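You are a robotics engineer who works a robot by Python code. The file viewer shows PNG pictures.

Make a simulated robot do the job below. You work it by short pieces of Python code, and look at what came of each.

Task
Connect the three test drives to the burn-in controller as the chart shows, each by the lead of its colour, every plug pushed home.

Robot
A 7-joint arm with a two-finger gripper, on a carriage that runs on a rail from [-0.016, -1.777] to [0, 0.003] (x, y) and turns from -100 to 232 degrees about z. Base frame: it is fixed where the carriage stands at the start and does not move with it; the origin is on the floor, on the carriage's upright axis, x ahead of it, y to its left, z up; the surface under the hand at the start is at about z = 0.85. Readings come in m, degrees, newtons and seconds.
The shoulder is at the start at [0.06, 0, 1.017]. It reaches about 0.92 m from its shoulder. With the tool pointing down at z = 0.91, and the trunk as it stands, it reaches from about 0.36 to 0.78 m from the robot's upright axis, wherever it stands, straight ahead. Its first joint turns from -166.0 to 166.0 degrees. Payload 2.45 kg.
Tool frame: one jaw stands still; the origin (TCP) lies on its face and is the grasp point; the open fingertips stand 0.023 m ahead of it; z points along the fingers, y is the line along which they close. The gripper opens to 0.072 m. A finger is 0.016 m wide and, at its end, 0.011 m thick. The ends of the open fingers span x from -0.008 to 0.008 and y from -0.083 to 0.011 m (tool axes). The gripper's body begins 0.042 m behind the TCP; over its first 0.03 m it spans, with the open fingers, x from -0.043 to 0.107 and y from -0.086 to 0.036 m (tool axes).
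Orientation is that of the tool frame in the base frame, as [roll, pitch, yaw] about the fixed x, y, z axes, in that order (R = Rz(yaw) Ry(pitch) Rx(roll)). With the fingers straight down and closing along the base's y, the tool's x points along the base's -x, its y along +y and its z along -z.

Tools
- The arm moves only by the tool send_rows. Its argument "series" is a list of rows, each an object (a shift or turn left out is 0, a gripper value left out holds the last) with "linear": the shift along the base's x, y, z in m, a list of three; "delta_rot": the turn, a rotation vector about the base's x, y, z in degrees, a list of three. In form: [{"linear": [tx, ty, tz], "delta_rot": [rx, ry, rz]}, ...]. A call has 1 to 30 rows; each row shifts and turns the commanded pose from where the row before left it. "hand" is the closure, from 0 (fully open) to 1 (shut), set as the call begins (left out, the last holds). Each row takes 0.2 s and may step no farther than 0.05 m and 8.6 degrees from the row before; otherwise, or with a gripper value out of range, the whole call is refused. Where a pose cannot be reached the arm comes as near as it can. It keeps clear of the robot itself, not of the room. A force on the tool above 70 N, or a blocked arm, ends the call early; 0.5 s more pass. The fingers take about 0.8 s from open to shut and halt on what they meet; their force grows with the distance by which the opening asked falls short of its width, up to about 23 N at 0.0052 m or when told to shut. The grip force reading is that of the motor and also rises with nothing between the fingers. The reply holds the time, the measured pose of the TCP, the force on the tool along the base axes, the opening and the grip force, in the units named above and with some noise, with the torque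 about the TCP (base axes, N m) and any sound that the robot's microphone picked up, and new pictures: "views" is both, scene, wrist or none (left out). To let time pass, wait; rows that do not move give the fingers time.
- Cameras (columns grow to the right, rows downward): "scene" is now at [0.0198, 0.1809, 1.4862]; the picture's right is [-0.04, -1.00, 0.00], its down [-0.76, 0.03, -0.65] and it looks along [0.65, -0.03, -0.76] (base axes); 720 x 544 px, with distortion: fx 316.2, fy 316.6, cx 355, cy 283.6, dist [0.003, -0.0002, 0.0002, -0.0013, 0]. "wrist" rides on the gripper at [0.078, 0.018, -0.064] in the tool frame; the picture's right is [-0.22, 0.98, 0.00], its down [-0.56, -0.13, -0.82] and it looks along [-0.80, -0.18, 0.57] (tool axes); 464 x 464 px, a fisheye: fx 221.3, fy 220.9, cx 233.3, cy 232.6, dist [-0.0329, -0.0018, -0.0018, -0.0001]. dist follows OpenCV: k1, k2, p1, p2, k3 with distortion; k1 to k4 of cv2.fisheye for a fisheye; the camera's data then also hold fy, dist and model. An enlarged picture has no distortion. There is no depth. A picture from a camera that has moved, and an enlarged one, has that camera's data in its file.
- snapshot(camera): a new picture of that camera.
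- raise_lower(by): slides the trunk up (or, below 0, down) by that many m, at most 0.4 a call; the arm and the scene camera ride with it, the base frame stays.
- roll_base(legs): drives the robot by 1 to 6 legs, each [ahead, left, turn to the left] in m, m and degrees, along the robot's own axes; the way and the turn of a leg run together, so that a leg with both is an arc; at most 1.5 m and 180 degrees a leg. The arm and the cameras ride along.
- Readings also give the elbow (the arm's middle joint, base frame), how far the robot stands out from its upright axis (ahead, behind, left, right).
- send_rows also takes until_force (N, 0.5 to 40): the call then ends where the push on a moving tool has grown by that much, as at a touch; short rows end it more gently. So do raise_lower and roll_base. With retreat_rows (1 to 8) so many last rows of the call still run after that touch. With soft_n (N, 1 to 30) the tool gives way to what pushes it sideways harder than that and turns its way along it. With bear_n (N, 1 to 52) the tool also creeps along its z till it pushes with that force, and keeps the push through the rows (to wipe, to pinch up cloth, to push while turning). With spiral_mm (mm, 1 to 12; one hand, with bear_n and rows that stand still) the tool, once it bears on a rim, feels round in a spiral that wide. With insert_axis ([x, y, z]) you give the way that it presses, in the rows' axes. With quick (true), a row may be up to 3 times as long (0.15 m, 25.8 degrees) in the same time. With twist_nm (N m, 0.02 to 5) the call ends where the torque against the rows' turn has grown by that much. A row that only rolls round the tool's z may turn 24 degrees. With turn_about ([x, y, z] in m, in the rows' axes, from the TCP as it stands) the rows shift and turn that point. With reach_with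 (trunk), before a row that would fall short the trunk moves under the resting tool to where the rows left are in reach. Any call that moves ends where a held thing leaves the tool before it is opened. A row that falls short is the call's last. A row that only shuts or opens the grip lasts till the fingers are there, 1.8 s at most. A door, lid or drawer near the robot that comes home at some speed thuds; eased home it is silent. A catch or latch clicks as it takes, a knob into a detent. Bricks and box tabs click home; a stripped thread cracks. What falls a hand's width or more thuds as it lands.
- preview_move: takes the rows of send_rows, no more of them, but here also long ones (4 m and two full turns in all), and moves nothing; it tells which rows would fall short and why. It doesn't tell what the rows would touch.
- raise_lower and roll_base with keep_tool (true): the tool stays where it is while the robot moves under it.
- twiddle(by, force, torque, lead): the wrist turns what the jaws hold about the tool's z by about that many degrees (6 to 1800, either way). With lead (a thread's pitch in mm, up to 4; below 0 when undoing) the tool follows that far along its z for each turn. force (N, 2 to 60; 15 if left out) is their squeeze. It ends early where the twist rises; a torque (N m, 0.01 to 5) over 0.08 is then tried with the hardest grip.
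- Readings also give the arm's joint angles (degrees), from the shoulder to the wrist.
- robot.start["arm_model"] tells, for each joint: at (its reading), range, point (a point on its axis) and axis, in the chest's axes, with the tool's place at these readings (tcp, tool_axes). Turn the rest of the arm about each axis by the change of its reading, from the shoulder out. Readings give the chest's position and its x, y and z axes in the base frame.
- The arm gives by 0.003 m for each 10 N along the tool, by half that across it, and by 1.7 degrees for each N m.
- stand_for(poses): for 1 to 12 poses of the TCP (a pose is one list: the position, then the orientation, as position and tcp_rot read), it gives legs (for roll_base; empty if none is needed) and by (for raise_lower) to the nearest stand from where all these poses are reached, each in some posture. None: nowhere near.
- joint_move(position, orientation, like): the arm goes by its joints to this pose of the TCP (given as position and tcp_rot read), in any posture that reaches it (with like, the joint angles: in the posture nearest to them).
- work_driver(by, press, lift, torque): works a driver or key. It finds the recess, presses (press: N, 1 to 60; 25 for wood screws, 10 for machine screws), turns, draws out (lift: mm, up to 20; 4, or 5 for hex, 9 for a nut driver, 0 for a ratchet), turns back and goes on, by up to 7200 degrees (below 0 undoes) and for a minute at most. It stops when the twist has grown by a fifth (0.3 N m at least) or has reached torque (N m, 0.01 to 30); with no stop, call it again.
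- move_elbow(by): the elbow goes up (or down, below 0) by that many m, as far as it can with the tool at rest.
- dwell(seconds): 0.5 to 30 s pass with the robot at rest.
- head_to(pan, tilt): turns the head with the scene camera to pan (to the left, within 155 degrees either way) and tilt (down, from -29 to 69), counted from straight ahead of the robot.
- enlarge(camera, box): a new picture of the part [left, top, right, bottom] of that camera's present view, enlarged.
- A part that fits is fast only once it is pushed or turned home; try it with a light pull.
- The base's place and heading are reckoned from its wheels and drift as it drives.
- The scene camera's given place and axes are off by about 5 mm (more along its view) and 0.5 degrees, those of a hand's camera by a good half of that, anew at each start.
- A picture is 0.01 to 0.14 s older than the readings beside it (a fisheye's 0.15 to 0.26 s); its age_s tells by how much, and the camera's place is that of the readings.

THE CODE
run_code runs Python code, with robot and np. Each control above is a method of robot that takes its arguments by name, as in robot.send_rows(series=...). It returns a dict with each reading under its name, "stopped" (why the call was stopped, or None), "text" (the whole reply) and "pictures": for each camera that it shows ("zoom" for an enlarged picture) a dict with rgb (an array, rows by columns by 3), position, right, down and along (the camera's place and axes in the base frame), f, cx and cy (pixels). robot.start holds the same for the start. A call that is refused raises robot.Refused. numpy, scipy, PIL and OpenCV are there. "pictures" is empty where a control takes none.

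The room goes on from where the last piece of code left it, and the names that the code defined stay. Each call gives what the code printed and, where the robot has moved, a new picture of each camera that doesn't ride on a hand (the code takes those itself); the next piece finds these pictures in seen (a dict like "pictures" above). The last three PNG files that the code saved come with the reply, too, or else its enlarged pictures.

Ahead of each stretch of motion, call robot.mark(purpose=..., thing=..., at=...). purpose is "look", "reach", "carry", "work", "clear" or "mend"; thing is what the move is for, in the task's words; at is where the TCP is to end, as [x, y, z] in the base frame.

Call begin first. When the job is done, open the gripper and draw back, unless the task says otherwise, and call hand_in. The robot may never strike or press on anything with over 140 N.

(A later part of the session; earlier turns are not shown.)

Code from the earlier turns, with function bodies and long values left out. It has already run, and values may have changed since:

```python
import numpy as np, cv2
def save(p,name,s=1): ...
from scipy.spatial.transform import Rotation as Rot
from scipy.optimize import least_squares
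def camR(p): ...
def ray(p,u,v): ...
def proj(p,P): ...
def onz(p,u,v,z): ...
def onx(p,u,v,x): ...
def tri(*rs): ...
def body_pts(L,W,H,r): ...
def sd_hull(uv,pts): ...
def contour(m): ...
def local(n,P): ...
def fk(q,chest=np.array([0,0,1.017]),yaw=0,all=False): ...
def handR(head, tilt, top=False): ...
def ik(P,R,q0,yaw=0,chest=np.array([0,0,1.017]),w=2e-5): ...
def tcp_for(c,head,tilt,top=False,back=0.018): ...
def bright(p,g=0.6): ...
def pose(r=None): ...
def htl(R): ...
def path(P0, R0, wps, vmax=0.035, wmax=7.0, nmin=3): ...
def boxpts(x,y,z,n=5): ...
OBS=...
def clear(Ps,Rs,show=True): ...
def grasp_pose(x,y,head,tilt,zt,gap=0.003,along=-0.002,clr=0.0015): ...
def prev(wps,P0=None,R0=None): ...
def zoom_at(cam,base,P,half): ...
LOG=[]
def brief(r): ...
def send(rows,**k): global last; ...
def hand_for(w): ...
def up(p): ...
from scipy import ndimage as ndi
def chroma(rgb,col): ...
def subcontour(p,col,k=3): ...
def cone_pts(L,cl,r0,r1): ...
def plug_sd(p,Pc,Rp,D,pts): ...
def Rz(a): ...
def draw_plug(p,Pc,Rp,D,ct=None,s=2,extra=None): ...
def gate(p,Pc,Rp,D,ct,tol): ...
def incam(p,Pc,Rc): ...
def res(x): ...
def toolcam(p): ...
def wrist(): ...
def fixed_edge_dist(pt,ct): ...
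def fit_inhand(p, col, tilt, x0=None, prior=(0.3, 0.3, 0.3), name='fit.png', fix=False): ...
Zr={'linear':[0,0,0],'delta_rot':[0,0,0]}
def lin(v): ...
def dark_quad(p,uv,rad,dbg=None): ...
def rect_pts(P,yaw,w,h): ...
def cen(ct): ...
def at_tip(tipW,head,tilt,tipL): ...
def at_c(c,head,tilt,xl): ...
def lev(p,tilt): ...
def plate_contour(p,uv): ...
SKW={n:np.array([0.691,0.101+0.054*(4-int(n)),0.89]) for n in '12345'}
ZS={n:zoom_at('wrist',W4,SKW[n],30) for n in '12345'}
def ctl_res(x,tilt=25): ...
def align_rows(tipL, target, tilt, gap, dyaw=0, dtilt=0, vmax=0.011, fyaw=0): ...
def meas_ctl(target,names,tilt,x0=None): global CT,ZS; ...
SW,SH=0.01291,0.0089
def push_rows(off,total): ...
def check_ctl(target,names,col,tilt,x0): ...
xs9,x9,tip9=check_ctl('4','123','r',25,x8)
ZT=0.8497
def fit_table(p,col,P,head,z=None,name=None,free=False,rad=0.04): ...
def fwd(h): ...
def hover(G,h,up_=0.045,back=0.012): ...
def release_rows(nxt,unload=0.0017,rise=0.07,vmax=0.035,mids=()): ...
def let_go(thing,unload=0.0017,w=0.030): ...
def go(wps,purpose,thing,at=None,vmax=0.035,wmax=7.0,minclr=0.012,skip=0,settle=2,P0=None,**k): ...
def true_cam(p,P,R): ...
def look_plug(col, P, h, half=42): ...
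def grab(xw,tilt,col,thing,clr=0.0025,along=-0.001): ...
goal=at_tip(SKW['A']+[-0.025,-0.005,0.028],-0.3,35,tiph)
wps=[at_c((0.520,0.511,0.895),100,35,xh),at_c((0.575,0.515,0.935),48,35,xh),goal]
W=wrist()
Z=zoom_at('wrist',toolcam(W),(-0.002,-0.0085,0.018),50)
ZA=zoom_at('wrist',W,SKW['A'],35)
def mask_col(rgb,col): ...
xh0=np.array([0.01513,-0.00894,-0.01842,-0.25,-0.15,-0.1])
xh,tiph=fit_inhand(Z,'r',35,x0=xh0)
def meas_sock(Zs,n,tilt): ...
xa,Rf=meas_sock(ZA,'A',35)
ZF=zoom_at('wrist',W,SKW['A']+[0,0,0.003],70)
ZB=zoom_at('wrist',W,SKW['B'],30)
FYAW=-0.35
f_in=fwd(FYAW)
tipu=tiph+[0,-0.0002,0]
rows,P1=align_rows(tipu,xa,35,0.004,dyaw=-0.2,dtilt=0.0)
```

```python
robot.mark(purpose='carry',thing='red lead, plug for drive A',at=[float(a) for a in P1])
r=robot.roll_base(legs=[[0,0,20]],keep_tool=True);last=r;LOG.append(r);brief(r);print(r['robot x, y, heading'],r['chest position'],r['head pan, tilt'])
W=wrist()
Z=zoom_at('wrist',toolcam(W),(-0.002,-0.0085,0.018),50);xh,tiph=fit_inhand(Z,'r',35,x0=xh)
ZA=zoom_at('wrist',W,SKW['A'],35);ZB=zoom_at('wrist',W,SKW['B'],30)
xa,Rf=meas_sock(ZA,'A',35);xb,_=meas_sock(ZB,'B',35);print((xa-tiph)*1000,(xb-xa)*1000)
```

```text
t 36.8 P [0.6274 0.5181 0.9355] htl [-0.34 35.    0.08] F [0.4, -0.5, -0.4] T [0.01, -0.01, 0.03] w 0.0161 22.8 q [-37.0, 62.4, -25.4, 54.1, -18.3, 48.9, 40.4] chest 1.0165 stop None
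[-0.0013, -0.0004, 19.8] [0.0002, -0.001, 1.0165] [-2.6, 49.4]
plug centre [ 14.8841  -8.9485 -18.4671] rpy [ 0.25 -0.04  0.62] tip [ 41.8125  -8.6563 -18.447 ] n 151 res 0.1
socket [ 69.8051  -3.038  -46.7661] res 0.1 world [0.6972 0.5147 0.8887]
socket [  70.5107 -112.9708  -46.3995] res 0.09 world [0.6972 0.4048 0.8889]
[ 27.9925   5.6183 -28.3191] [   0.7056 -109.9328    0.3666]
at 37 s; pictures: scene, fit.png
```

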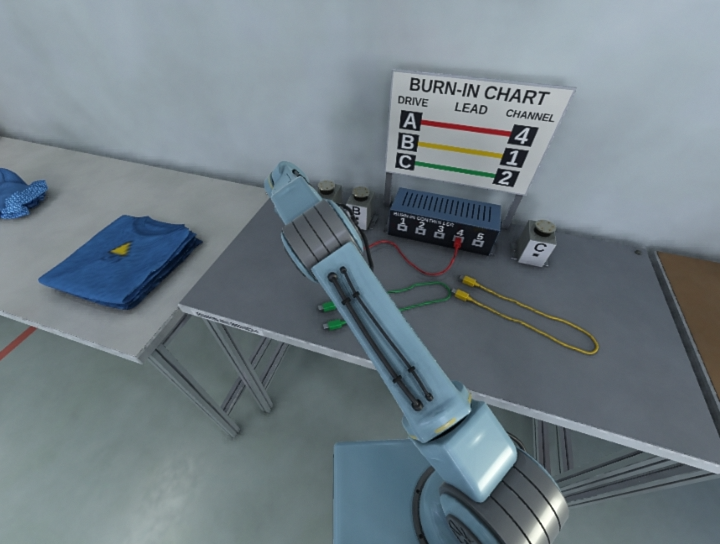

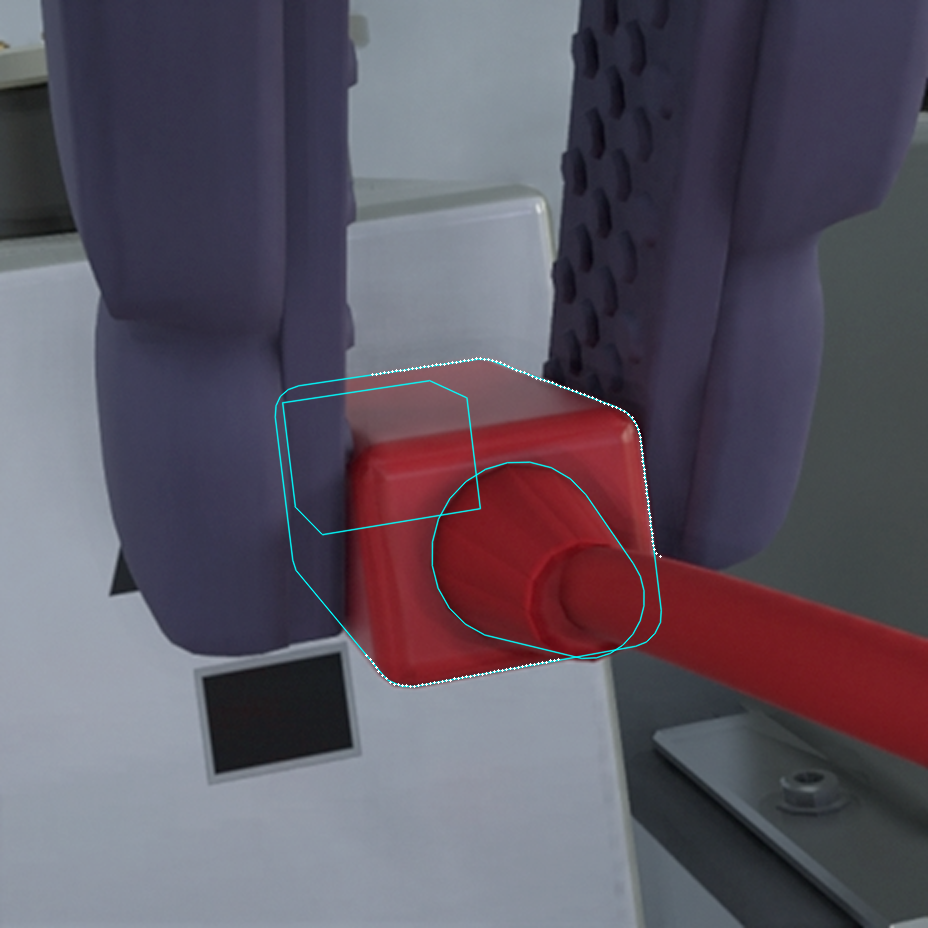

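```python
def occl(rgb):
    a=ndi.gaussian_filter(rgb.astype(float),(1,1,0));r,g,b=a[...,0],a[...,1],a[...,2]
    m=((b-g>0.12*b+2)&(r>=g-1)&(a.mean(2)<125))|mask_col(a,'r')|mask_col(a,'g')&(g-r>0.25*g+5)|mask_col(a,'y')
    return ndi.binary_dilation(ndi.binary_opening(m,iterations=2),iterations=5)
def face_align(ref,Zn,tilt,x0,dbg='fa.png'):
    Zr_,xr_,Rr=ref;Pn,Rn=pose();Rw=Rn@handR(0,tilt).T;R0=Rw.T@Rz(FYAW)
    uu,vv=np.meshgrid(np.arange(-.036,.036,.0003),np.arange(-.043,.048,.0003));Q=np.stack([0*uu.ravel(),uu.ravel(),vv.ravel()],1)
    def samp(img,uv,cv=np.nan): return ndi.map_coordinates(img,[uv[:,1],uv[:,0]],order=1,cval=cv)
    u1=proj(lev(Zr_,tilt),Q@Rr.T+xr_);pl=lev(Zn,tilt)
    m1=samp(occl(Zr_['rgb']).astype(float),u1,1);o2=occl(Zn['rgb']).astype(float)
    x=np.r_[x0,0,0,0];T=lambda x:Q@(Rot.from_rotvec(np.radians(x[3:6])).as_matrix()@R0).T+x[:3]
    g1=np.log(Zr_['rgb'].astype(float).mean(2)+15);g2=np.log(Zn['rgb'].astype(float).mean(2)+15);k=Zn['f']/Zr_['f']*np.linalg.norm(xr_-pl['position'])/np.linalg.norm(x0-pl['position'])
    for sg in (4,2,1.2):
        a=ndi.gaussian_filter(g1,sg)-ndi.gaussian_filter(g1,sg*3);b=ndi.gaussian_filter(g2,sg*k)-ndi.gaussian_filter(g2,sg*3*k)
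        I1=samp(a,u1);ok=(samp(ndi.binary_dilation(o2>0,iterations=int(sg*3)).astype(float),proj(pl,T(x)),1)<.01)&(samp(ndi.binary_dilation(occl(Zr_['rgb']),iterations=int(sg*3)).astype(float),u1,1)<.01)&np.isfinite(I1)&(abs(I1)>0.012)
        f=lambda x:np.r_[np.nan_to_num(samp(b,proj(pl,T(x)[ok]))-I1[ok]),0.15*x[3:6]]
        s=least_squares(f,x,loss='soft_l1',f_scale=0.03,x_scale=[1e-3]*3+[.5]*3,diff_step=None,jac=lambda x:np.stack([(f(x+e)-f(x-e))/(2*e.sum()) for e in np.diag([5e-5]*3+[.02]*3)],1));x=s.x
    if dbg:
        A=np.nan_to_num(samp(g1,u1)).reshape(uu.shape);B=np.nan_to_num(samp(g2,proj(pl,T(x)))).reshape(uu.shape)
        n=lambda A:np.clip((A-3.3)/2,0,1)*255
        im=np.concatenate([np.stack([n(A),n(B),n(B)],2),np.stack([ok.reshape(uu.shape)*255]*3,2)],1)[::-1,::-1];save(im,dbg,2.5)
    print('face socket',x[:3]*1000,'drot',x[3:],'n',ok.sum(),'world',Pn+Rw@x[:3]);return x[:3]
SKW['A']=np.array([0.6968,0.5153,0.8886]);SKW['B']=np.array([0.6962,0.4054,0.8886]);FYAW=-0.45;f_in=fwd(FYAW)
ZF=zoom_at('wrist',W,SKW['A']+[0,0,0.003],70);xa,Rf=meas_sock(ZA,'A',35);refA=(ZF,xa.copy(),Rf.copy());dAB=Rf.T@(xb-xa)
def glide_rows(tipL,target,tilt,gap,dyaw=0,dtilt=0,vmax=0.011):
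    P,R=pose();Rw=R@handR(0,tilt).T
    dR=Rot.from_euler('zy',[dyaw,-dtilt],degrees=True).as_matrix()
    dP=target-np.array([gap,0,0])-dR@tipL;R1=Rw@dR@Rw.T@R;P1=P+Rw@dP
    rows,_,_=path(P,R,[(P+Rw@(dP*[0.55,0.8,0.8]),R1),(P1,R1)],vmax=vmax,nmin=2);return rows,P1
rows,P1=glide_rows(tiph+[0,-0.0002,0],xa,35,0.004,dyaw=-0.3)
print(robot.preview_move(series=rows+[lin(f_in*0.007)]*4)['text'])
robot.mark(purpose='carry',thing='red lead, plug for drive A',at=[float(a) for a in P1])
r=send(rows+[Zr,Zr]);print(P1)
def check_drive(n,ref,col,tilt,xh):
    W=wrist();Pn,Rn=pose();Rw=Rn@handR(0,tilt).T
    Z=zoom_at('wrist',toolcam(W),(-0.002,-0.0085,0.018),50);xh,tip=fit_inhand(Z,col,tilt,x0=xh)
    Zn=zoom_at('wrist',W,SKW[n]+[0,0,0.003],80);xs=face_align(ref,Zn,tilt,Rw.T@(SKW[n]-Pn));print('tip->socket',(xs-tip)*1000)
    return xs,xh,tip,W
xs,xh,tiph,W=check_drive('A',refA,'r',35,xh)
ZB=zoom_at('wrist',W,SKW['B'],30);save(up(ZB),'zb.png')
try:
    xb2,Rf2=meas_sock(ZB,'B',35);print('via B',(xb2-Rf2@dAB-tiph)*1000)
except Exception as e:print(e)
```

```text
socket [ 69.9756  -3.0579 -46.8196] res 0.11 world [0.6974 0.5147 0.8887]
every row is in reach
t 38.4 P [0.65   0.5254 0.9078] htl [-0.34 35.    0.08] F [-0.4, 0.3, 0.4] T [-0.02, 0.0, 0.0] w 0.0161 22.9 q [-34.1, 68.6, -24.6, 44.8, -18.2, 51.9, 38.8] chest 1.0165 stop None
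    ['mean force: [0.1, -0.24, -0.24]', "joints allow a turn about the tool's z of: [160.0, -220.0]"]
[0.6516 0.524  0.9071]
plug centre [ 14.8397  -8.9124 -18.4282] rpy [ 0.39 -0.2   0.72] tip [ 41.7675  -8.5741 -18.332 ] n 153 res 0.19
face socket [ 46.3902  -8.6662 -17.9958] drot [-0.0414  1.538  -0.1769] n 12351 world [0.6963 0.5165 0.8898]
tip->socket [ 4.6228 -0.0921  0.3362]
socket [  46.1552 -118.9862  -17.5519] res 0.12 world [0.6954 0.4062 0.8901]
via B [ 3.8526 -0.4993  0.36  ]
at 38 s; pictures: scene, fit.png, fa.png, zb.png
```

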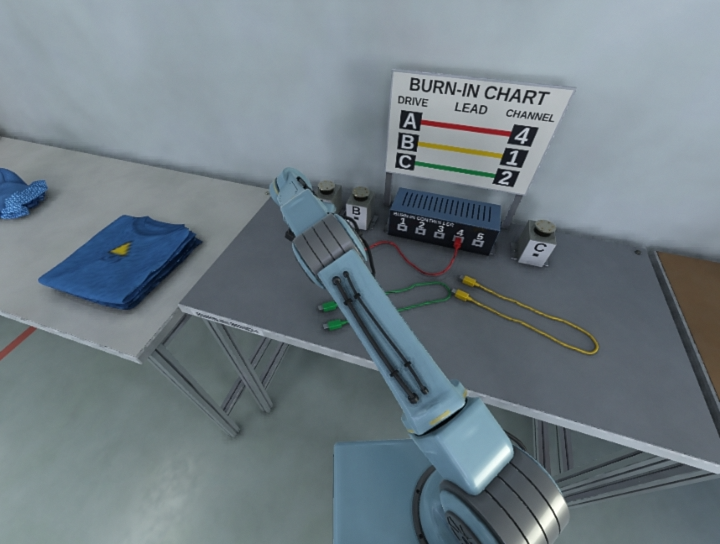

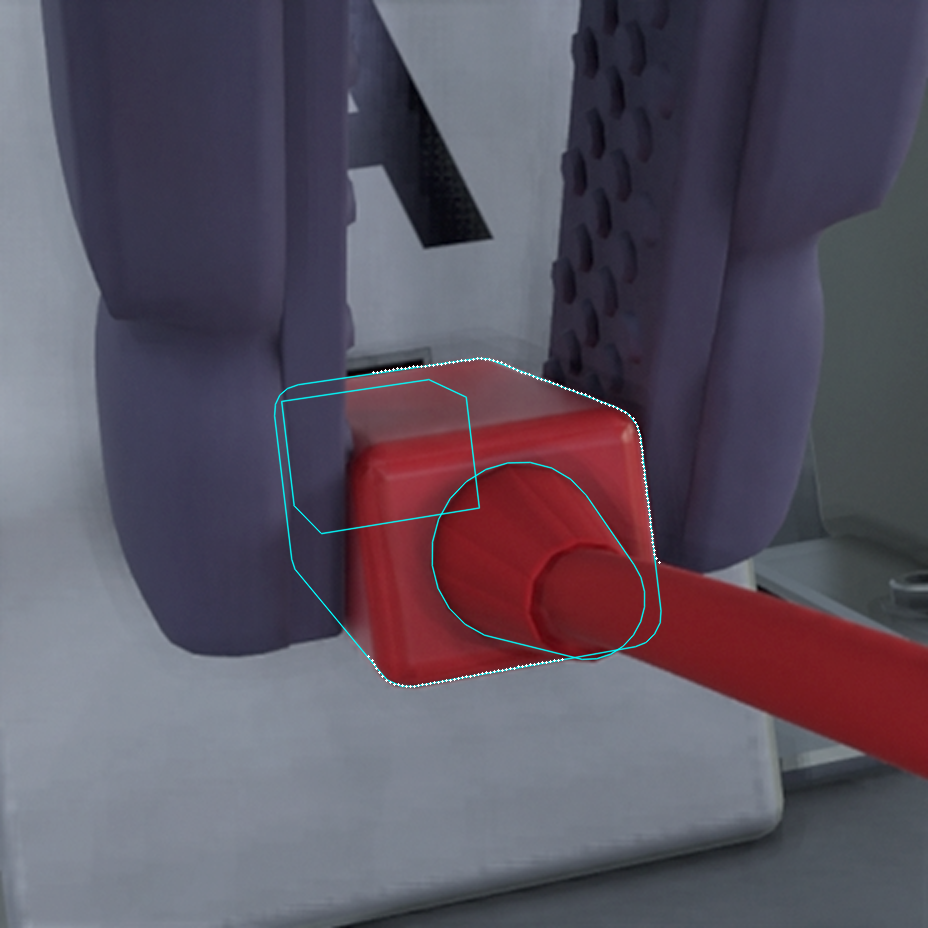

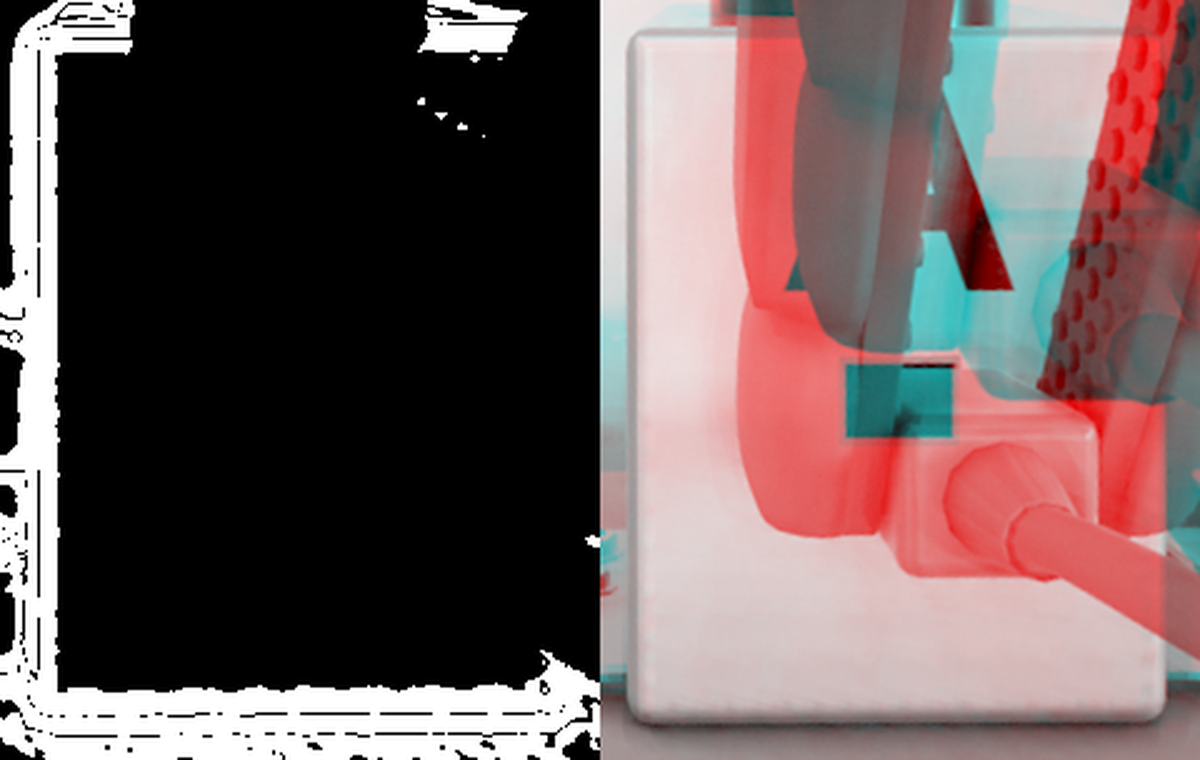

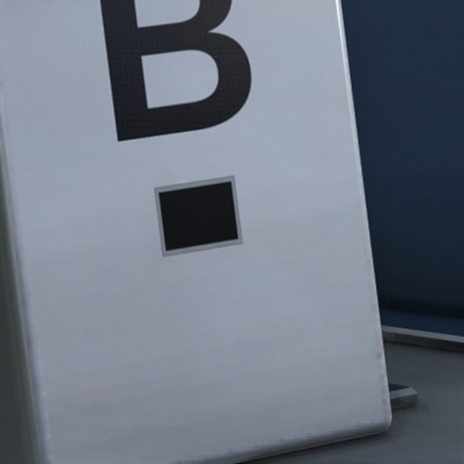

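```python
robot.mark(purpose='work',thing='red plug into drive A',at=[float(a) for a in pose()[0]+f_in*0.0163])
r=send(push_rows([0,0.0,0.0002],0.0223)+[Zr,Zr],until_force=18)
xs,xh,tiph,W=check_drive('A',refA,'r',35,xh)
```

```text
t 42.0 P [0.6661 0.5241 0.9079] htl [-0.89 34.4   0.17] F [-13.7, -2.2, 0.0] T [-0.04, 0.18, -0.1] w 0.0161 23.0 q [-31.3, 72.3, -24.0, 35.6, -18.7, 58.2, 35.3] chest 1.0175 stop None
    ['mean force: [-13.48, -2.0, 0.29]', "joints allow a turn about the tool's z of: [150.0, -220.0]", 'heard: snap']
plug centre [ 14.9319  -9.0302 -18.4847] rpy [ 0.18 -0.09  0.34] tip [ 41.8614  -8.8686 -18.4412] n 152 res 0.11
face socket [ 30.1496  -9.0206 -18.8361] drot [-0.0384  0.4772 -0.3311] n 12632 world [0.6959 0.5147 0.8887]
tip->socket [-11.7118  -0.152   -0.3949]
at 42 s; pictures: scene, fit.png, fa.png
```

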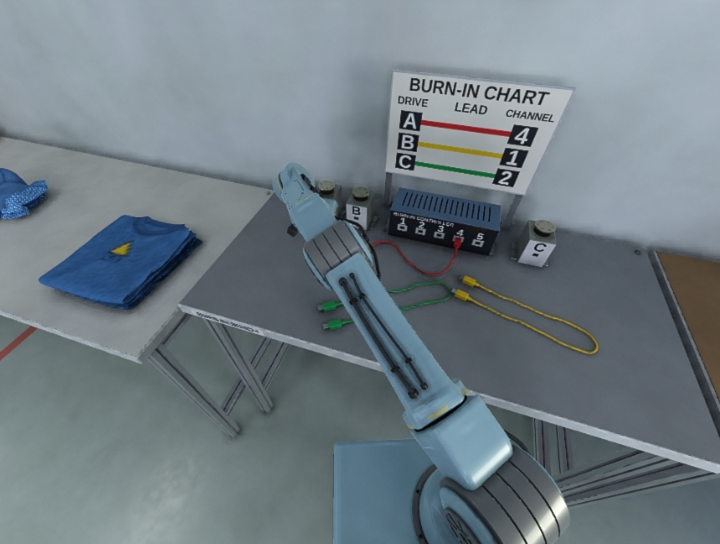

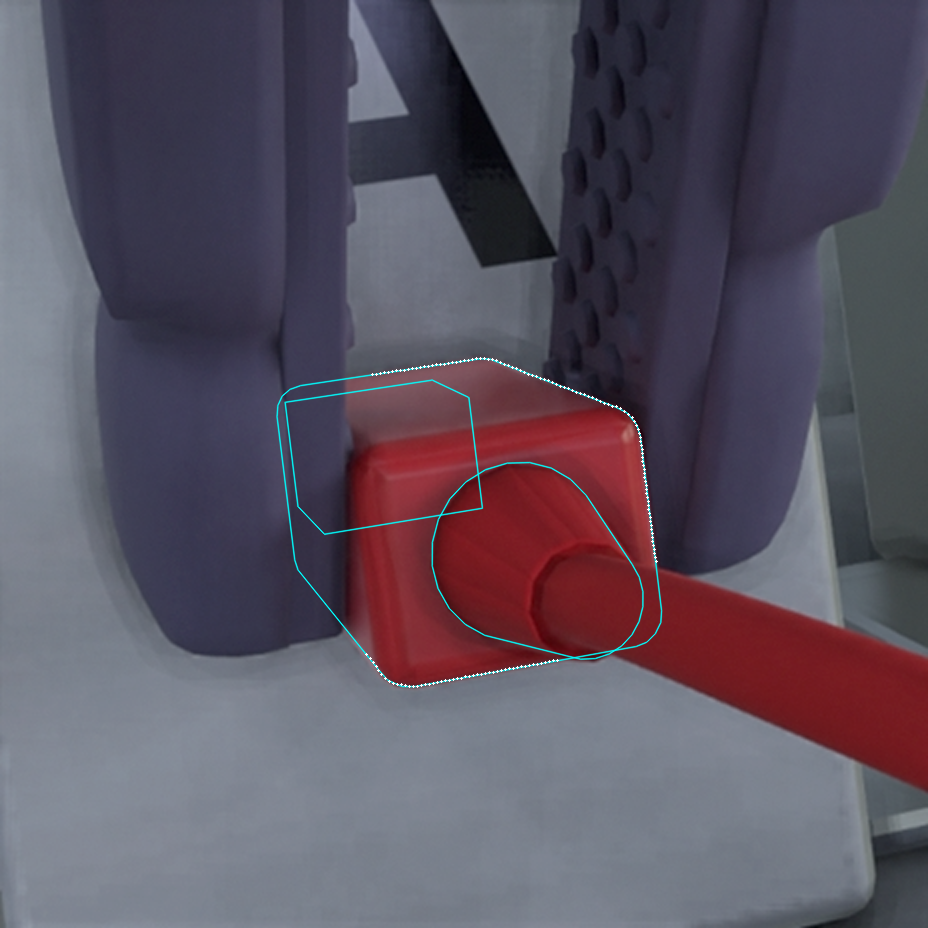

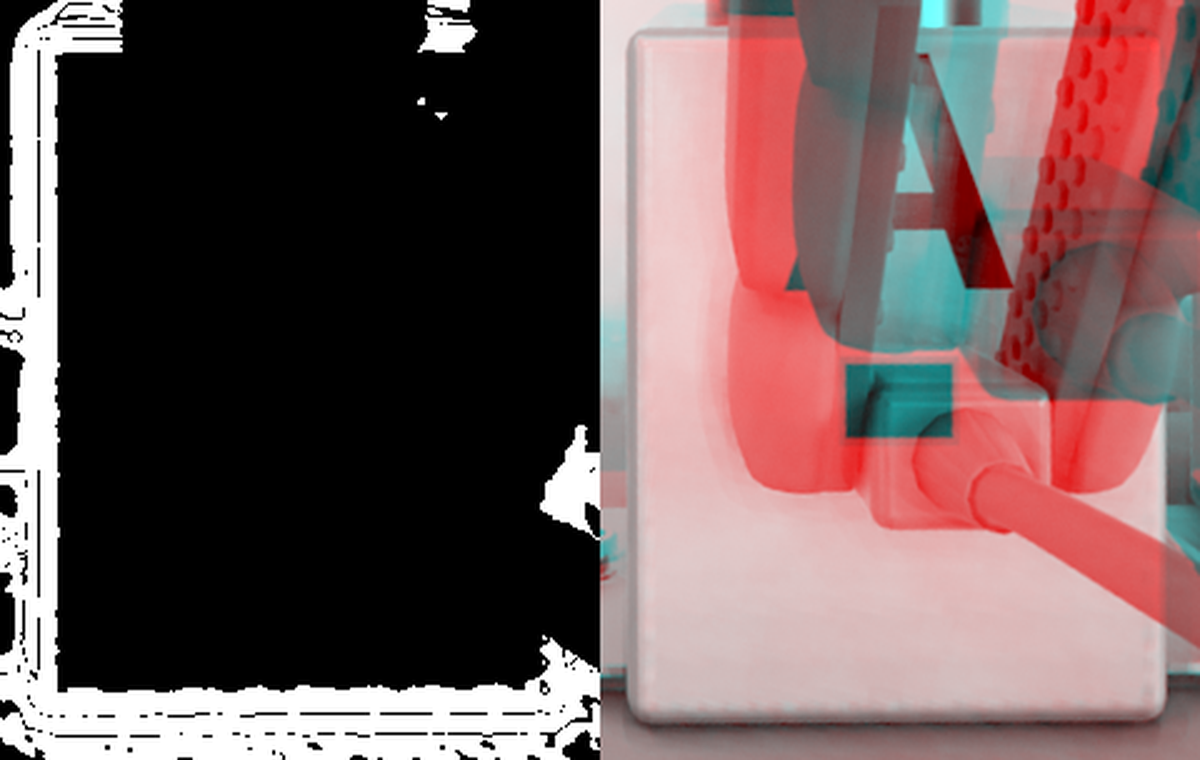

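```python
r=send([lin(f_in*0.0015),Zr,lin(-f_in*0.003),lin(-f_in*0.003),lin(-f_in*0.0015),lin(-f_in*0.0008),Zr,Zr,Zr])
xs,xh,tiph,W=check_drive('A',refA,'r',35,xh)
S=robot.snapshot(camera='scene')['pictures']['scene']
zy2=zoom_at('scene',S,(0.545,0.06,0.857),32);save(zy2,'zy2.png')
```

```text
t 43.9 P [0.6659 0.5237 0.9076] htl [-0.41 35.2   0.41] F [2.1, 3.5, -0.6] T [0.07, -0.02, 0.14] w 0.0161 22.6 q [-31.8, 71.2, -24.1, 38.3, -18.5, 55.5, 36.4] chest 1.0178 stop None
    ['mean force: [2.08, 3.29, -0.52]', "joints allow a turn about the tool's z of: [150.0, -220.0]"]
plug centre [ 14.9657  -8.9908 -18.4927] rpy [ 0.13 -0.09  0.38] tip [ 41.8951  -8.8099 -18.4487] n 151 res 0.11
face socket [ 30.0656  -8.9088 -18.7934] drot [ 0.0156  0.2228 -0.3452] n 12680 world [0.696  0.5147 0.8888]
tip->socket [-11.8295  -0.0989  -0.3447]
at 44 s; pictures: scene, fit.png, fa.png, zy2.png
```

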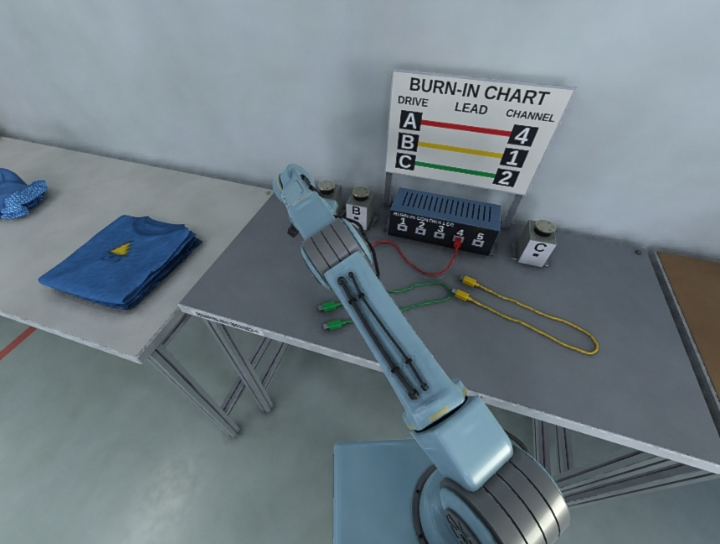

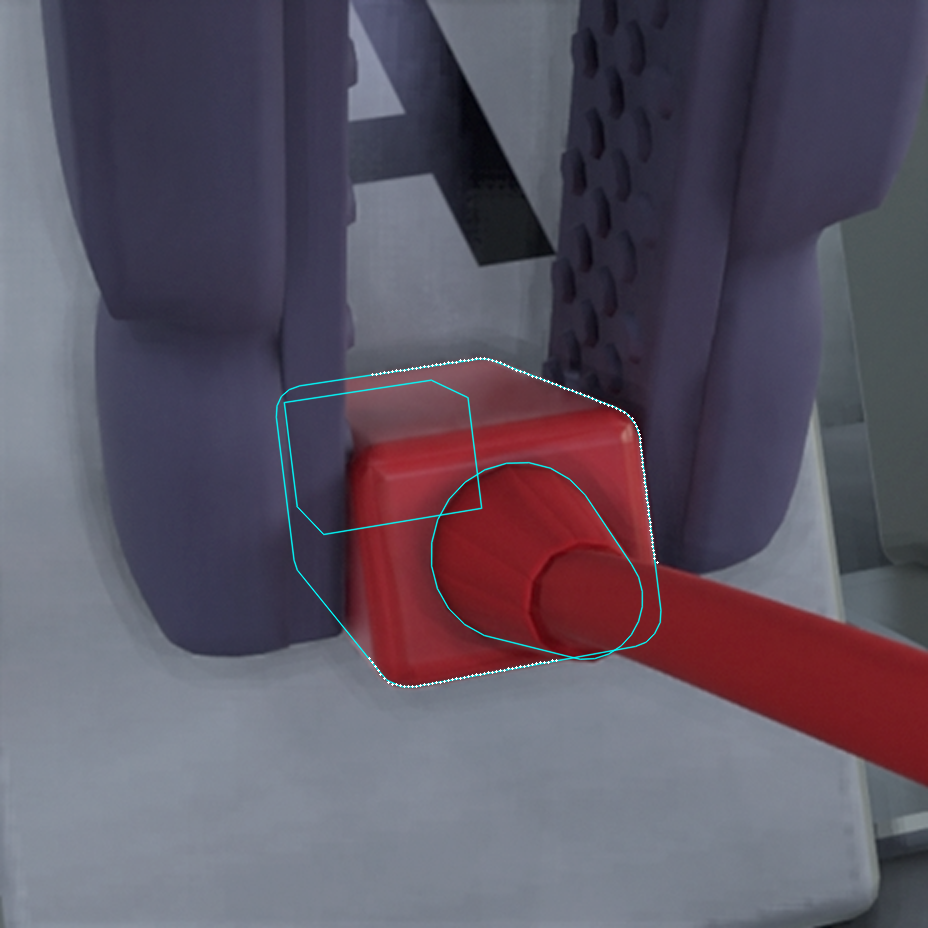

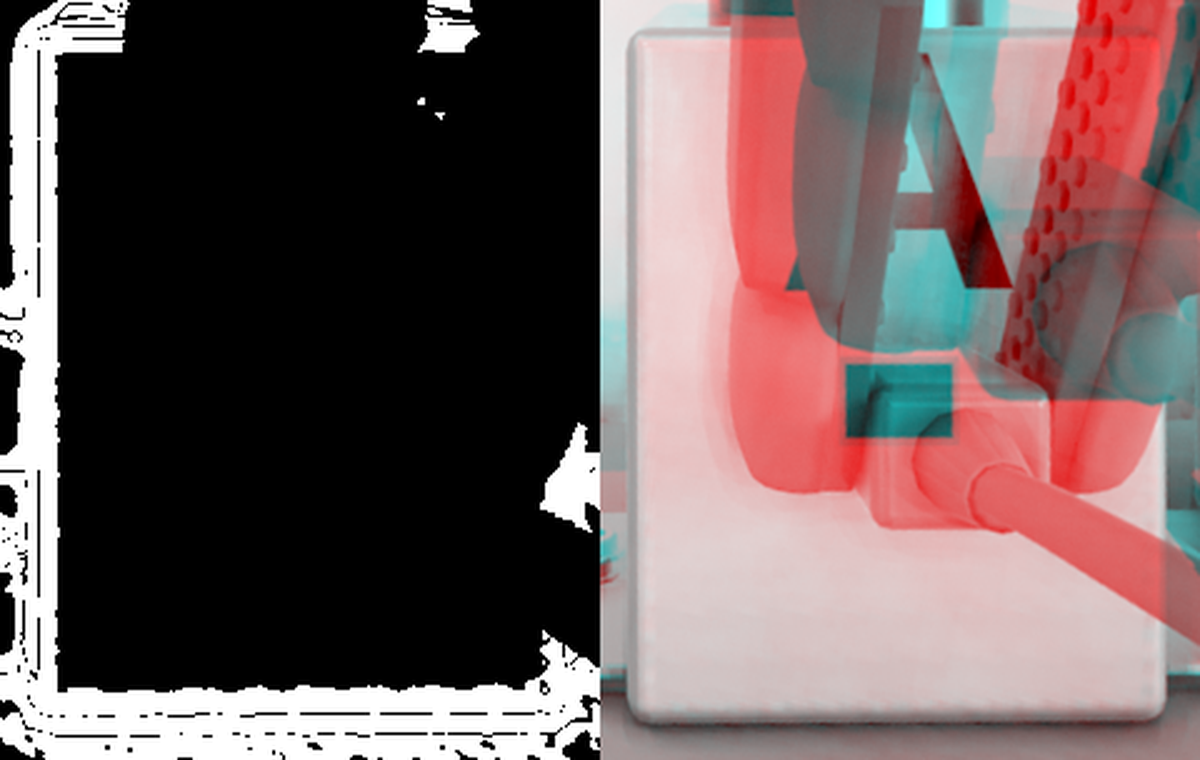

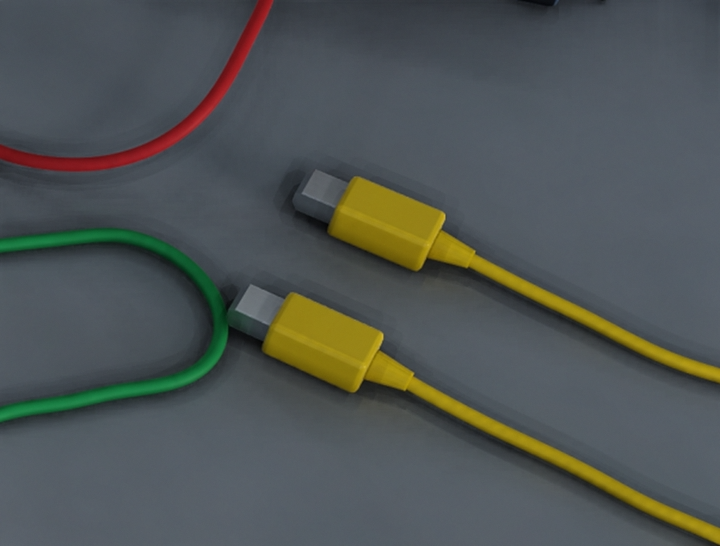

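```python
xy1=fit_table(zy2,'y',onz(zy2,387,222,0.857),74.7,rad=0.033);xy2=fit_table(zy2,'y',onz(zy2,323,342,0.857),74,rad=0.033)
TL=18
G=grasp_pose(xy1[0]+0.001,xy1[1],xy1[3],TL,ZT,along=-0.001);H=hover(G,xy1[3])
print(clear([G[0]],[G[1]]))
let_go('red plug in drive A',unload=0.0008)
P,R=pose()
r=go([(P+[-0.03,-0.04,0.03],handR(4,33)),(np.array([0.565,0.17,0.975]),handR(55,22)),H],'reach','yellow lead, plug for channel 1',at=G[0],vmax=0.04)
xw,W=look_plug('y',xy1[:2],xy1[3])
```

```text
plug [ 0.5689  0.0531  0.8567 74.7221] n 173 res 0.21
plug [ 0.5153  0.0677  0.8567 73.9069] n 177 res 0.12
[(('fing', 'table'), 0.0012), (('cam', 'table'), 0.0474), (('body', 'ctl'), 0.0485), (('body', 'table'), 0.059), (('flange', 'table'), 0.0833)]
t 46.0 P [0.6448 0.5265 0.9449] htl [-0.8 35.2  0. ] F [-0.2, 0.1, -0.2] T [0.0, -0.02, 0.0] w 0.0298 0.0 q [-34.9, 65.5, -25.1, 45.3, -19.1, 55.1, 37.3] chest 1.0178 stop None
    ["joints allow a turn about the tool's z of: [160.0, -220.0]"]
16 rows [(('fing', 'A'), 0.0252), (('fing', 'Ad'), 0.0402), (('fing', 'table'), 0.0462)] every row is in reach
t 49.9 P [0.5524 0.0384 0.9197] htl [74.43 18.    0.1 ] F [-0.8, -0.3, -0.4] T [0.0, -0.01, 0.02] w 0.0298 0.1 q [52.4, 40.4, 39.5, 109.4, -22.6, 38.8, -75.5] chest 1.0178 stop None
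    ['mean force: [-0.12, -0.19, -0.44]', "joints allow a turn about the tool's z of: [360.0, -120.0]"]
goal [0.5535 0.0368 0.9205] [74.72 18.    0.  ]
plug [ 0.571   0.0565  0.855  74.8933] n 295 res 0.22
at 50 s; pictures: scene, fp.png
```

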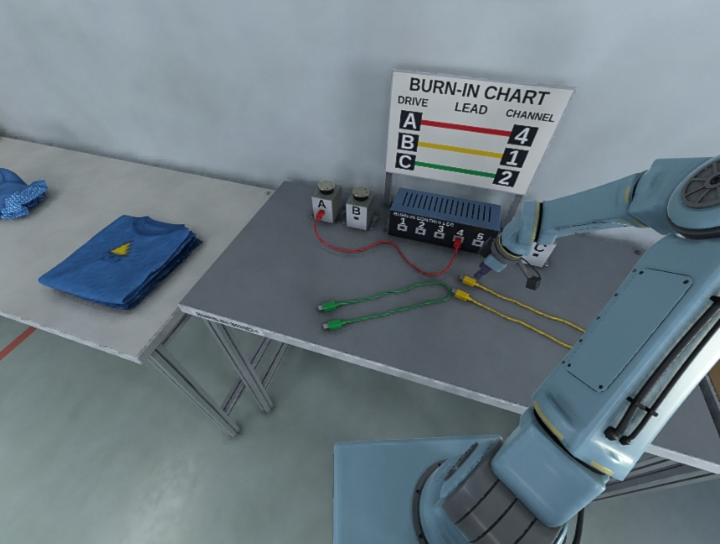

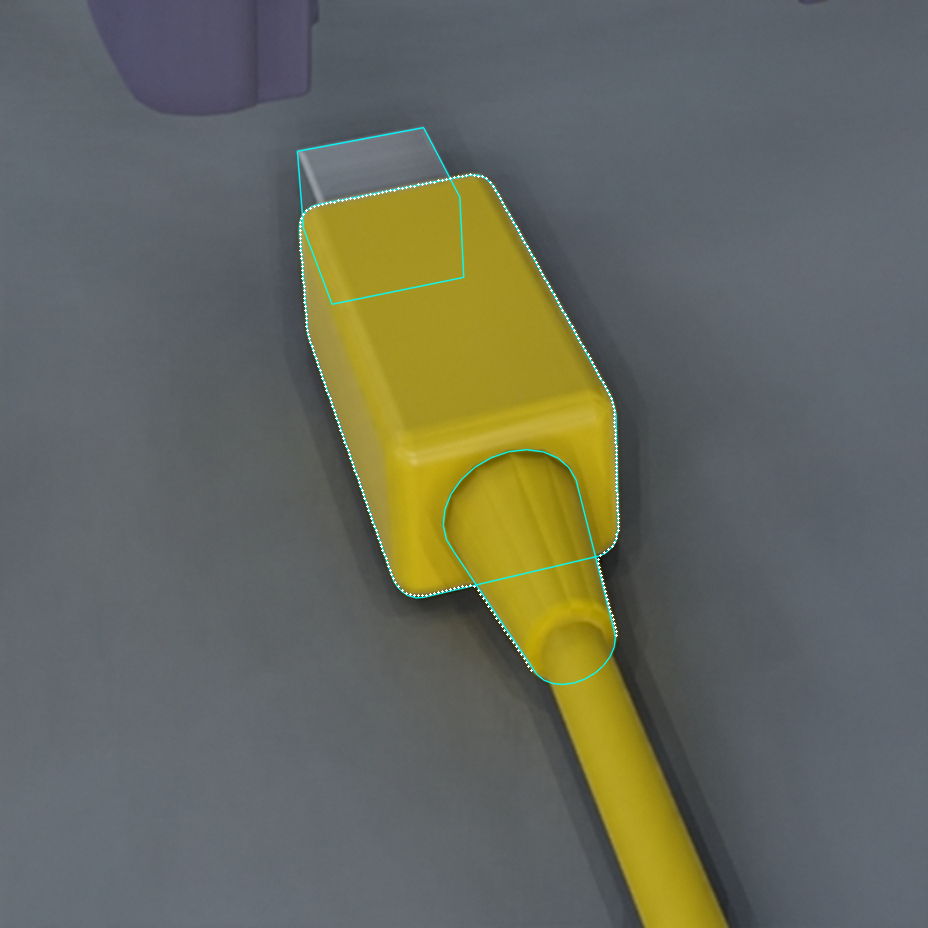

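```python
xh,tiph=grab(xw,18,'y','yellow lead, plug for channel 1')
def snap_edges(p,pl,corners,inside_dark,R,occ,npt=14):
    g=ndi.gaussian_filter(p['rgb'].astype(float).mean(2),0.8);out=[];uvc=proj(pl,corners);c=uvc.mean(0)
    ts=np.arange(-R-3,R+3.01,0.25)
    for i in range(4):
        a,b=uvc[i],uvc[(i+1)%4];u=(b-a)/np.linalg.norm(b-a);n=np.array([-u[1],u[0]])
        if n@(a-c)<0:n=-n
        for t in np.linspace(0.08,0.92,npt):
            m=a+(b-a)*t;q=m+ts[:,None]*n
            pr=ndi.map_coordinates(g,[q[:,1],q[:,0]],order=1,cval=np.nan)*(1 if inside_dark else -1)
            if not np.isfinite(pr).all():continue
            dd=pr[8:]-pr[:-8];k=np.argmax(dd[8:-8])+8
            if dd[k]<18:continue
            lo,hi=pr[k+4-10],pr[k+4+10];seg=pr[k-6:k+15]
            fr=0.40 if inside_dark else 0.5
            tt=np.interp(lo+fr*(hi-lo),np.maximum.accumulate(seg),ts[k-6:k+15]);e=m+tt*n
            if occ[int(round(e[1])),int(round(e[0]))]:continue
            out.append((i,e))
    return out
def edge_res(pl,corners,es):
    uvc=proj(pl,corners);o=[]
    for i,e in es:
        a,b=uvc[i],uvc[(i+1)%4];u=(b-a)/np.linalg.norm(b-a);o.append((e-a)@[-u[1],u[0]])
    return np.array(o)
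def occl2(rgb):
    a=ndi.gaussian_filter(rgb.astype(float),(1,1,0));r,g,b=a[...,0],a[...,1],a[...,2]
    m=((b-g>0.13*b+2)&(r>=g+1))|((r-np.maximum(g,b))>0.2*r+14)|((g-r>0.25*g+10)&(g>b))|((np.minimum(r,g)-b)>0.25*r+22)
    return ndi.binary_dilation(ndi.binary_opening(m,iterations=2),iterations=6)
PLW,PLH=0.027,0.021
def fit_ctl(ZS,target,tilt,x,e0,free_dims=False,dbg='fc.png'):
    occ={n:occl2(ZS[n]['rgb']) for n in ZS};pls={n:lev(ZS[n],tilt) for n in ZS}
    def cs(x,n,k):
        dm=(x[6:10] if free_dims else (SW,SH,PLW,PLH))
        return rect_pts([0,0.054*(int(target)-int(n)),0],0,dm[2*k],dm[2*k+1])@Rot.from_euler('xyz',x[3:6],degrees=True).as_matrix().T+x[:3]
    if free_dims:x=np.r_[x,SW,SH,PLW,PLH]
    for Rm_,sc in ((0.0028,2),(0.0012,.7),(0.0005,.4)):
        E={(n,k):snap_edges(ZS[n],pls[n],cs(x,n,k),k==0,max(2,Rm_*ZS[n]['f']/(x[0]+0.1)),occ[n]) for n in ZS for k in (0,1)}
        f=lambda x:np.concatenate([edge_res(pls[n],cs(x,n,k),es) for (n,k),es in E.items() if es]+[0.7*(x[3:6]-e0)])
        s=least_squares(f,x,loss='cauchy',f_scale=sc,x_scale=[1e-3]*3+[1]*3+[1e-3]*(len(x)-6));x=s.x
    if dbg:
        ims=[]
        for n in ZS:
            im=bright(ZS[n],0.8).copy()
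            for k in (0,1):
                cv2.polylines(im,[(proj(pls[n],cs(x,n,k))*16).astype(np.int32)],True,(0,255,255),1,cv2.LINE_AA,4)
                for i,e in E[n,k]:cv2.circle(im,tuple(np.round(e).astype(int)),2,(255,0,255),-1)
            ims.append(up(im))
        save(np.concatenate(ims,1),dbg)
    print({k:len(v) for k,v in E.items()},'socket',x[:3]*1000,'rpy',x[3:6],x[6:]*1000,'res',round(float(np.median(abs(s.fun))),2))
    return x
xx=fit_ctl(ZS,'4',25,xs9,xs9[3:],free_dims=True);print(xs9)
```

```text
6 rows [(('fing', 'table'), 0.0005), (('cam', 'table'), 0.0467), (('body', 'ctl'), 0.0474)] every row is in reach
t 51.4 P [0.5584 0.05   0.876 ] htl [74.96 18.    0.19] F [-0.3, -0.5, 1.8] T [-0.04, -0.03, -0.05] w 0.0299 0.1 q [48.2, 45.4, 36.0, 109.1, -23.6, 32.8, -72.2] chest 1.0179 stop None
    ["joints allow a turn about the tool's z of: [360.0, -130.0]"]
goal [0.5578 0.0516 0.8748] [74.89 18.    0.  ]
t 52.3 P [0.5616 0.0499 0.8748] htl [74.96 18.    0.19] F [-0.2, -0.5, -0.1] T [-0.01, -0.02, 0.0] w 0.0159 23.0 q [48.2, 45.6, 36.0, 108.5, -23.7, 33.2, -72.5] chest 1.0178 stop None
    ['mean force: [-0.16, 0.08, 0.53]', "joints allow a turn about the tool's z of: [360.0, -130.0]"]
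plug centre [  8.6254  -8.8568 -19.0353] rpy [-0.4   0.03  0.18] tip [ 35.5553  -8.7707 -19.0509] n 185 res 0.2
{('1', 0): 56, ('1', 1): 56, ('2', 0): 56, ('2', 1): 56, ('3', 0): 56, ('3', 1): 56} socket [ 24.7321  -9.0915 -18.7707] rpy [0.0159 0.9251 0.0677] [12.9518  8.935  27.8595 20.9192] res 0.14
[ 0.0247 -0.0091 -0.0188  0.0107  0.7968  0.0407]
at 52 s; pictures: scene, fit.png, fc.png
```

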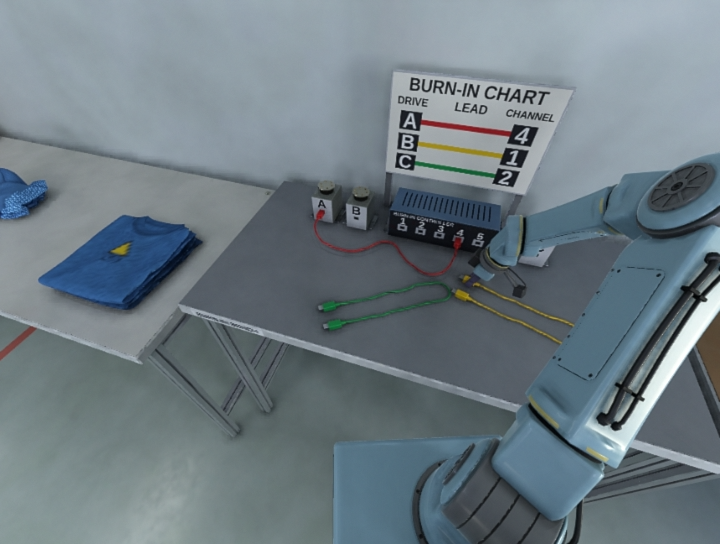

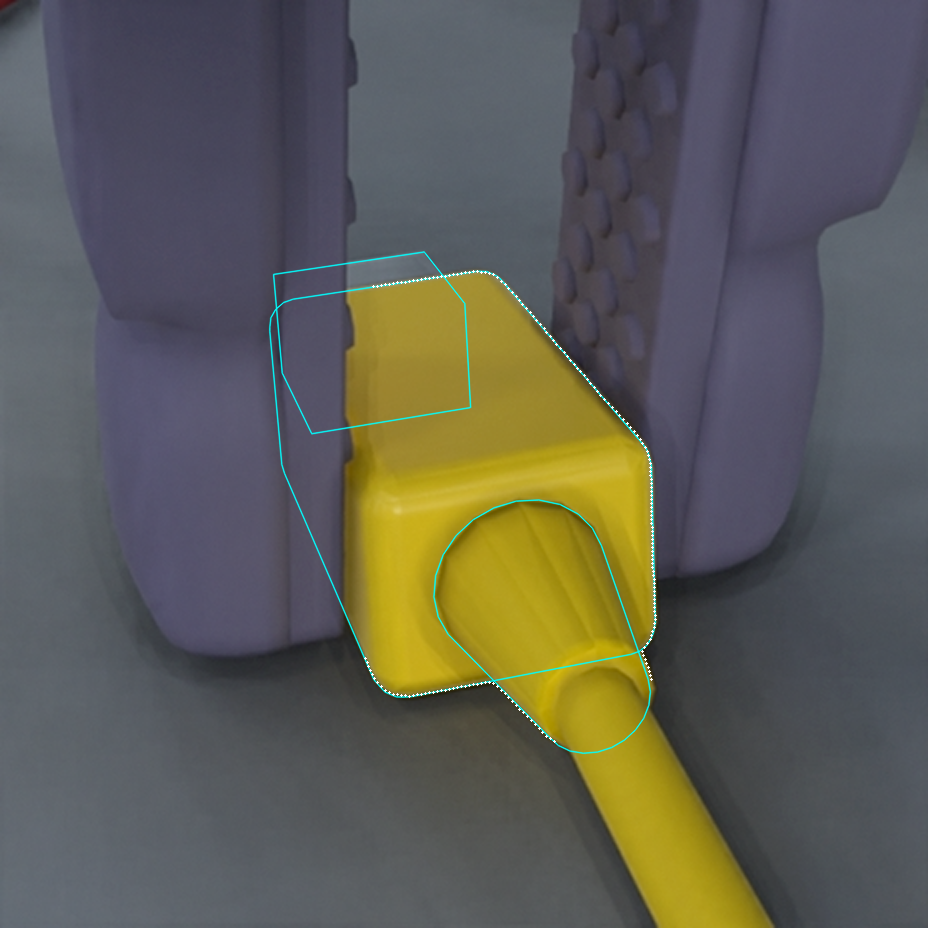

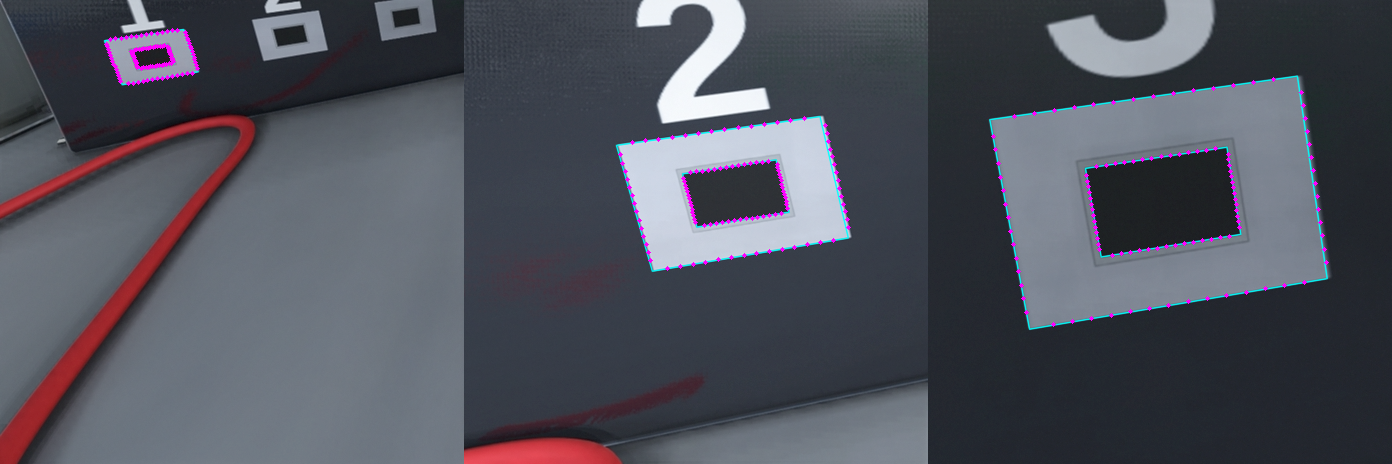

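```python
PLW,PLH=0.0279,0.0209
for n in '12345': SKW[n]=np.array([0.6925+0.0004*(4-int(n)),0.0998+0.054*(4-int(n)),0.8892])
OBS['red4']=((.645,.69),(.09,.11),(.88,.898));OBS['redA']=((.648,.695),(.505,.525),(.88,.898))
def look_ctl(target,names,col,tilt,xh):
    W=wrist();Pn,Rn=pose();Rw=Rn@handR(0,tilt).T
    Z=zoom_at('wrist',toolcam(W),(-0.002,-0.0085,0.018),50);xh,tip=fit_inhand(Z,col,tilt,x0=xh)
    Zs={n:zoom_at('wrist',W,SKW[n],34) for n in names}
    e0=Rot.from_matrix(Rw.T@Rz(FYAW)).as_euler('xyz',degrees=True)
    xs=fit_ctl(Zs,target,tilt,np.r_[Rw.T@(SKW[target]-Pn),e0],e0)
    print('exp rpy',e0,'world',Pn+Rw@xs[:3],'tip->socket',(xs[:3]-tip)*1000);return xs,xh,tip,W
goal=at_tip(SKW['1']+[-0.007,0,0],FYAW,18,tiph)
wps=[at_c((0.572,0.062,0.895),72,18,xh),at_c((0.595,0.16,0.94),38,18,xh),at_c((0.628,0.252,0.905),3,18,xh),goal]
r=go(wps,'carry','yellow lead, plug for channel 1',vmax=0.028,wmax=6.5,skip=3)
xs,xh,tiph,W=look_ctl('1','123','y',18,xh)
```

```text
16 rows [(('fing', 'ctl'), 0.024), (('body', 'ctl'), 0.0331), (('fing', 'table'), 0.0339)] every row is in reach
t 56.1 P [0.6531 0.2689 0.9097] htl [ 0.03 17.8   0.1 ] F [0.2, -0.8, -0.5] T [-0.02, 0.02, 0.02] w 0.0159 22.6 q [-9.2, 47.6, -7.5, 83.3, -13.3, 38.5, 17.5] chest 1.0178 stop None
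    ['mean force: [0.32, 0.35, -0.1]', "joints allow a turn about the tool's z of: [220.0, -220.0]"]
goal [0.6512 0.2708 0.9083] [-0.45 18.    0.  ]
plug centre [  8.3025  -8.8386 -18.9001] rpy [-0.4   0.36  0.31] tip [ 35.2316  -8.6933 -19.0681] n 185 res 0.19
{('1', 0): 5, ('1', 1): 11, ('2', 0): 43, ('2', 1): 33, ('3', 0): 56, ('3', 1): 52} socket [ 41.4277  -5.7277 -19.6186] rpy [-0.0467 -0.0674 -0.2822] [] res 0.11
exp rpy [-0.0935 -0.2008 -0.4806] world [0.6945 0.2632 0.8899] tip->socket [ 6.1961  2.9656 -0.5504]
at 56 s; pictures: scene, fit.png, fc.png
```

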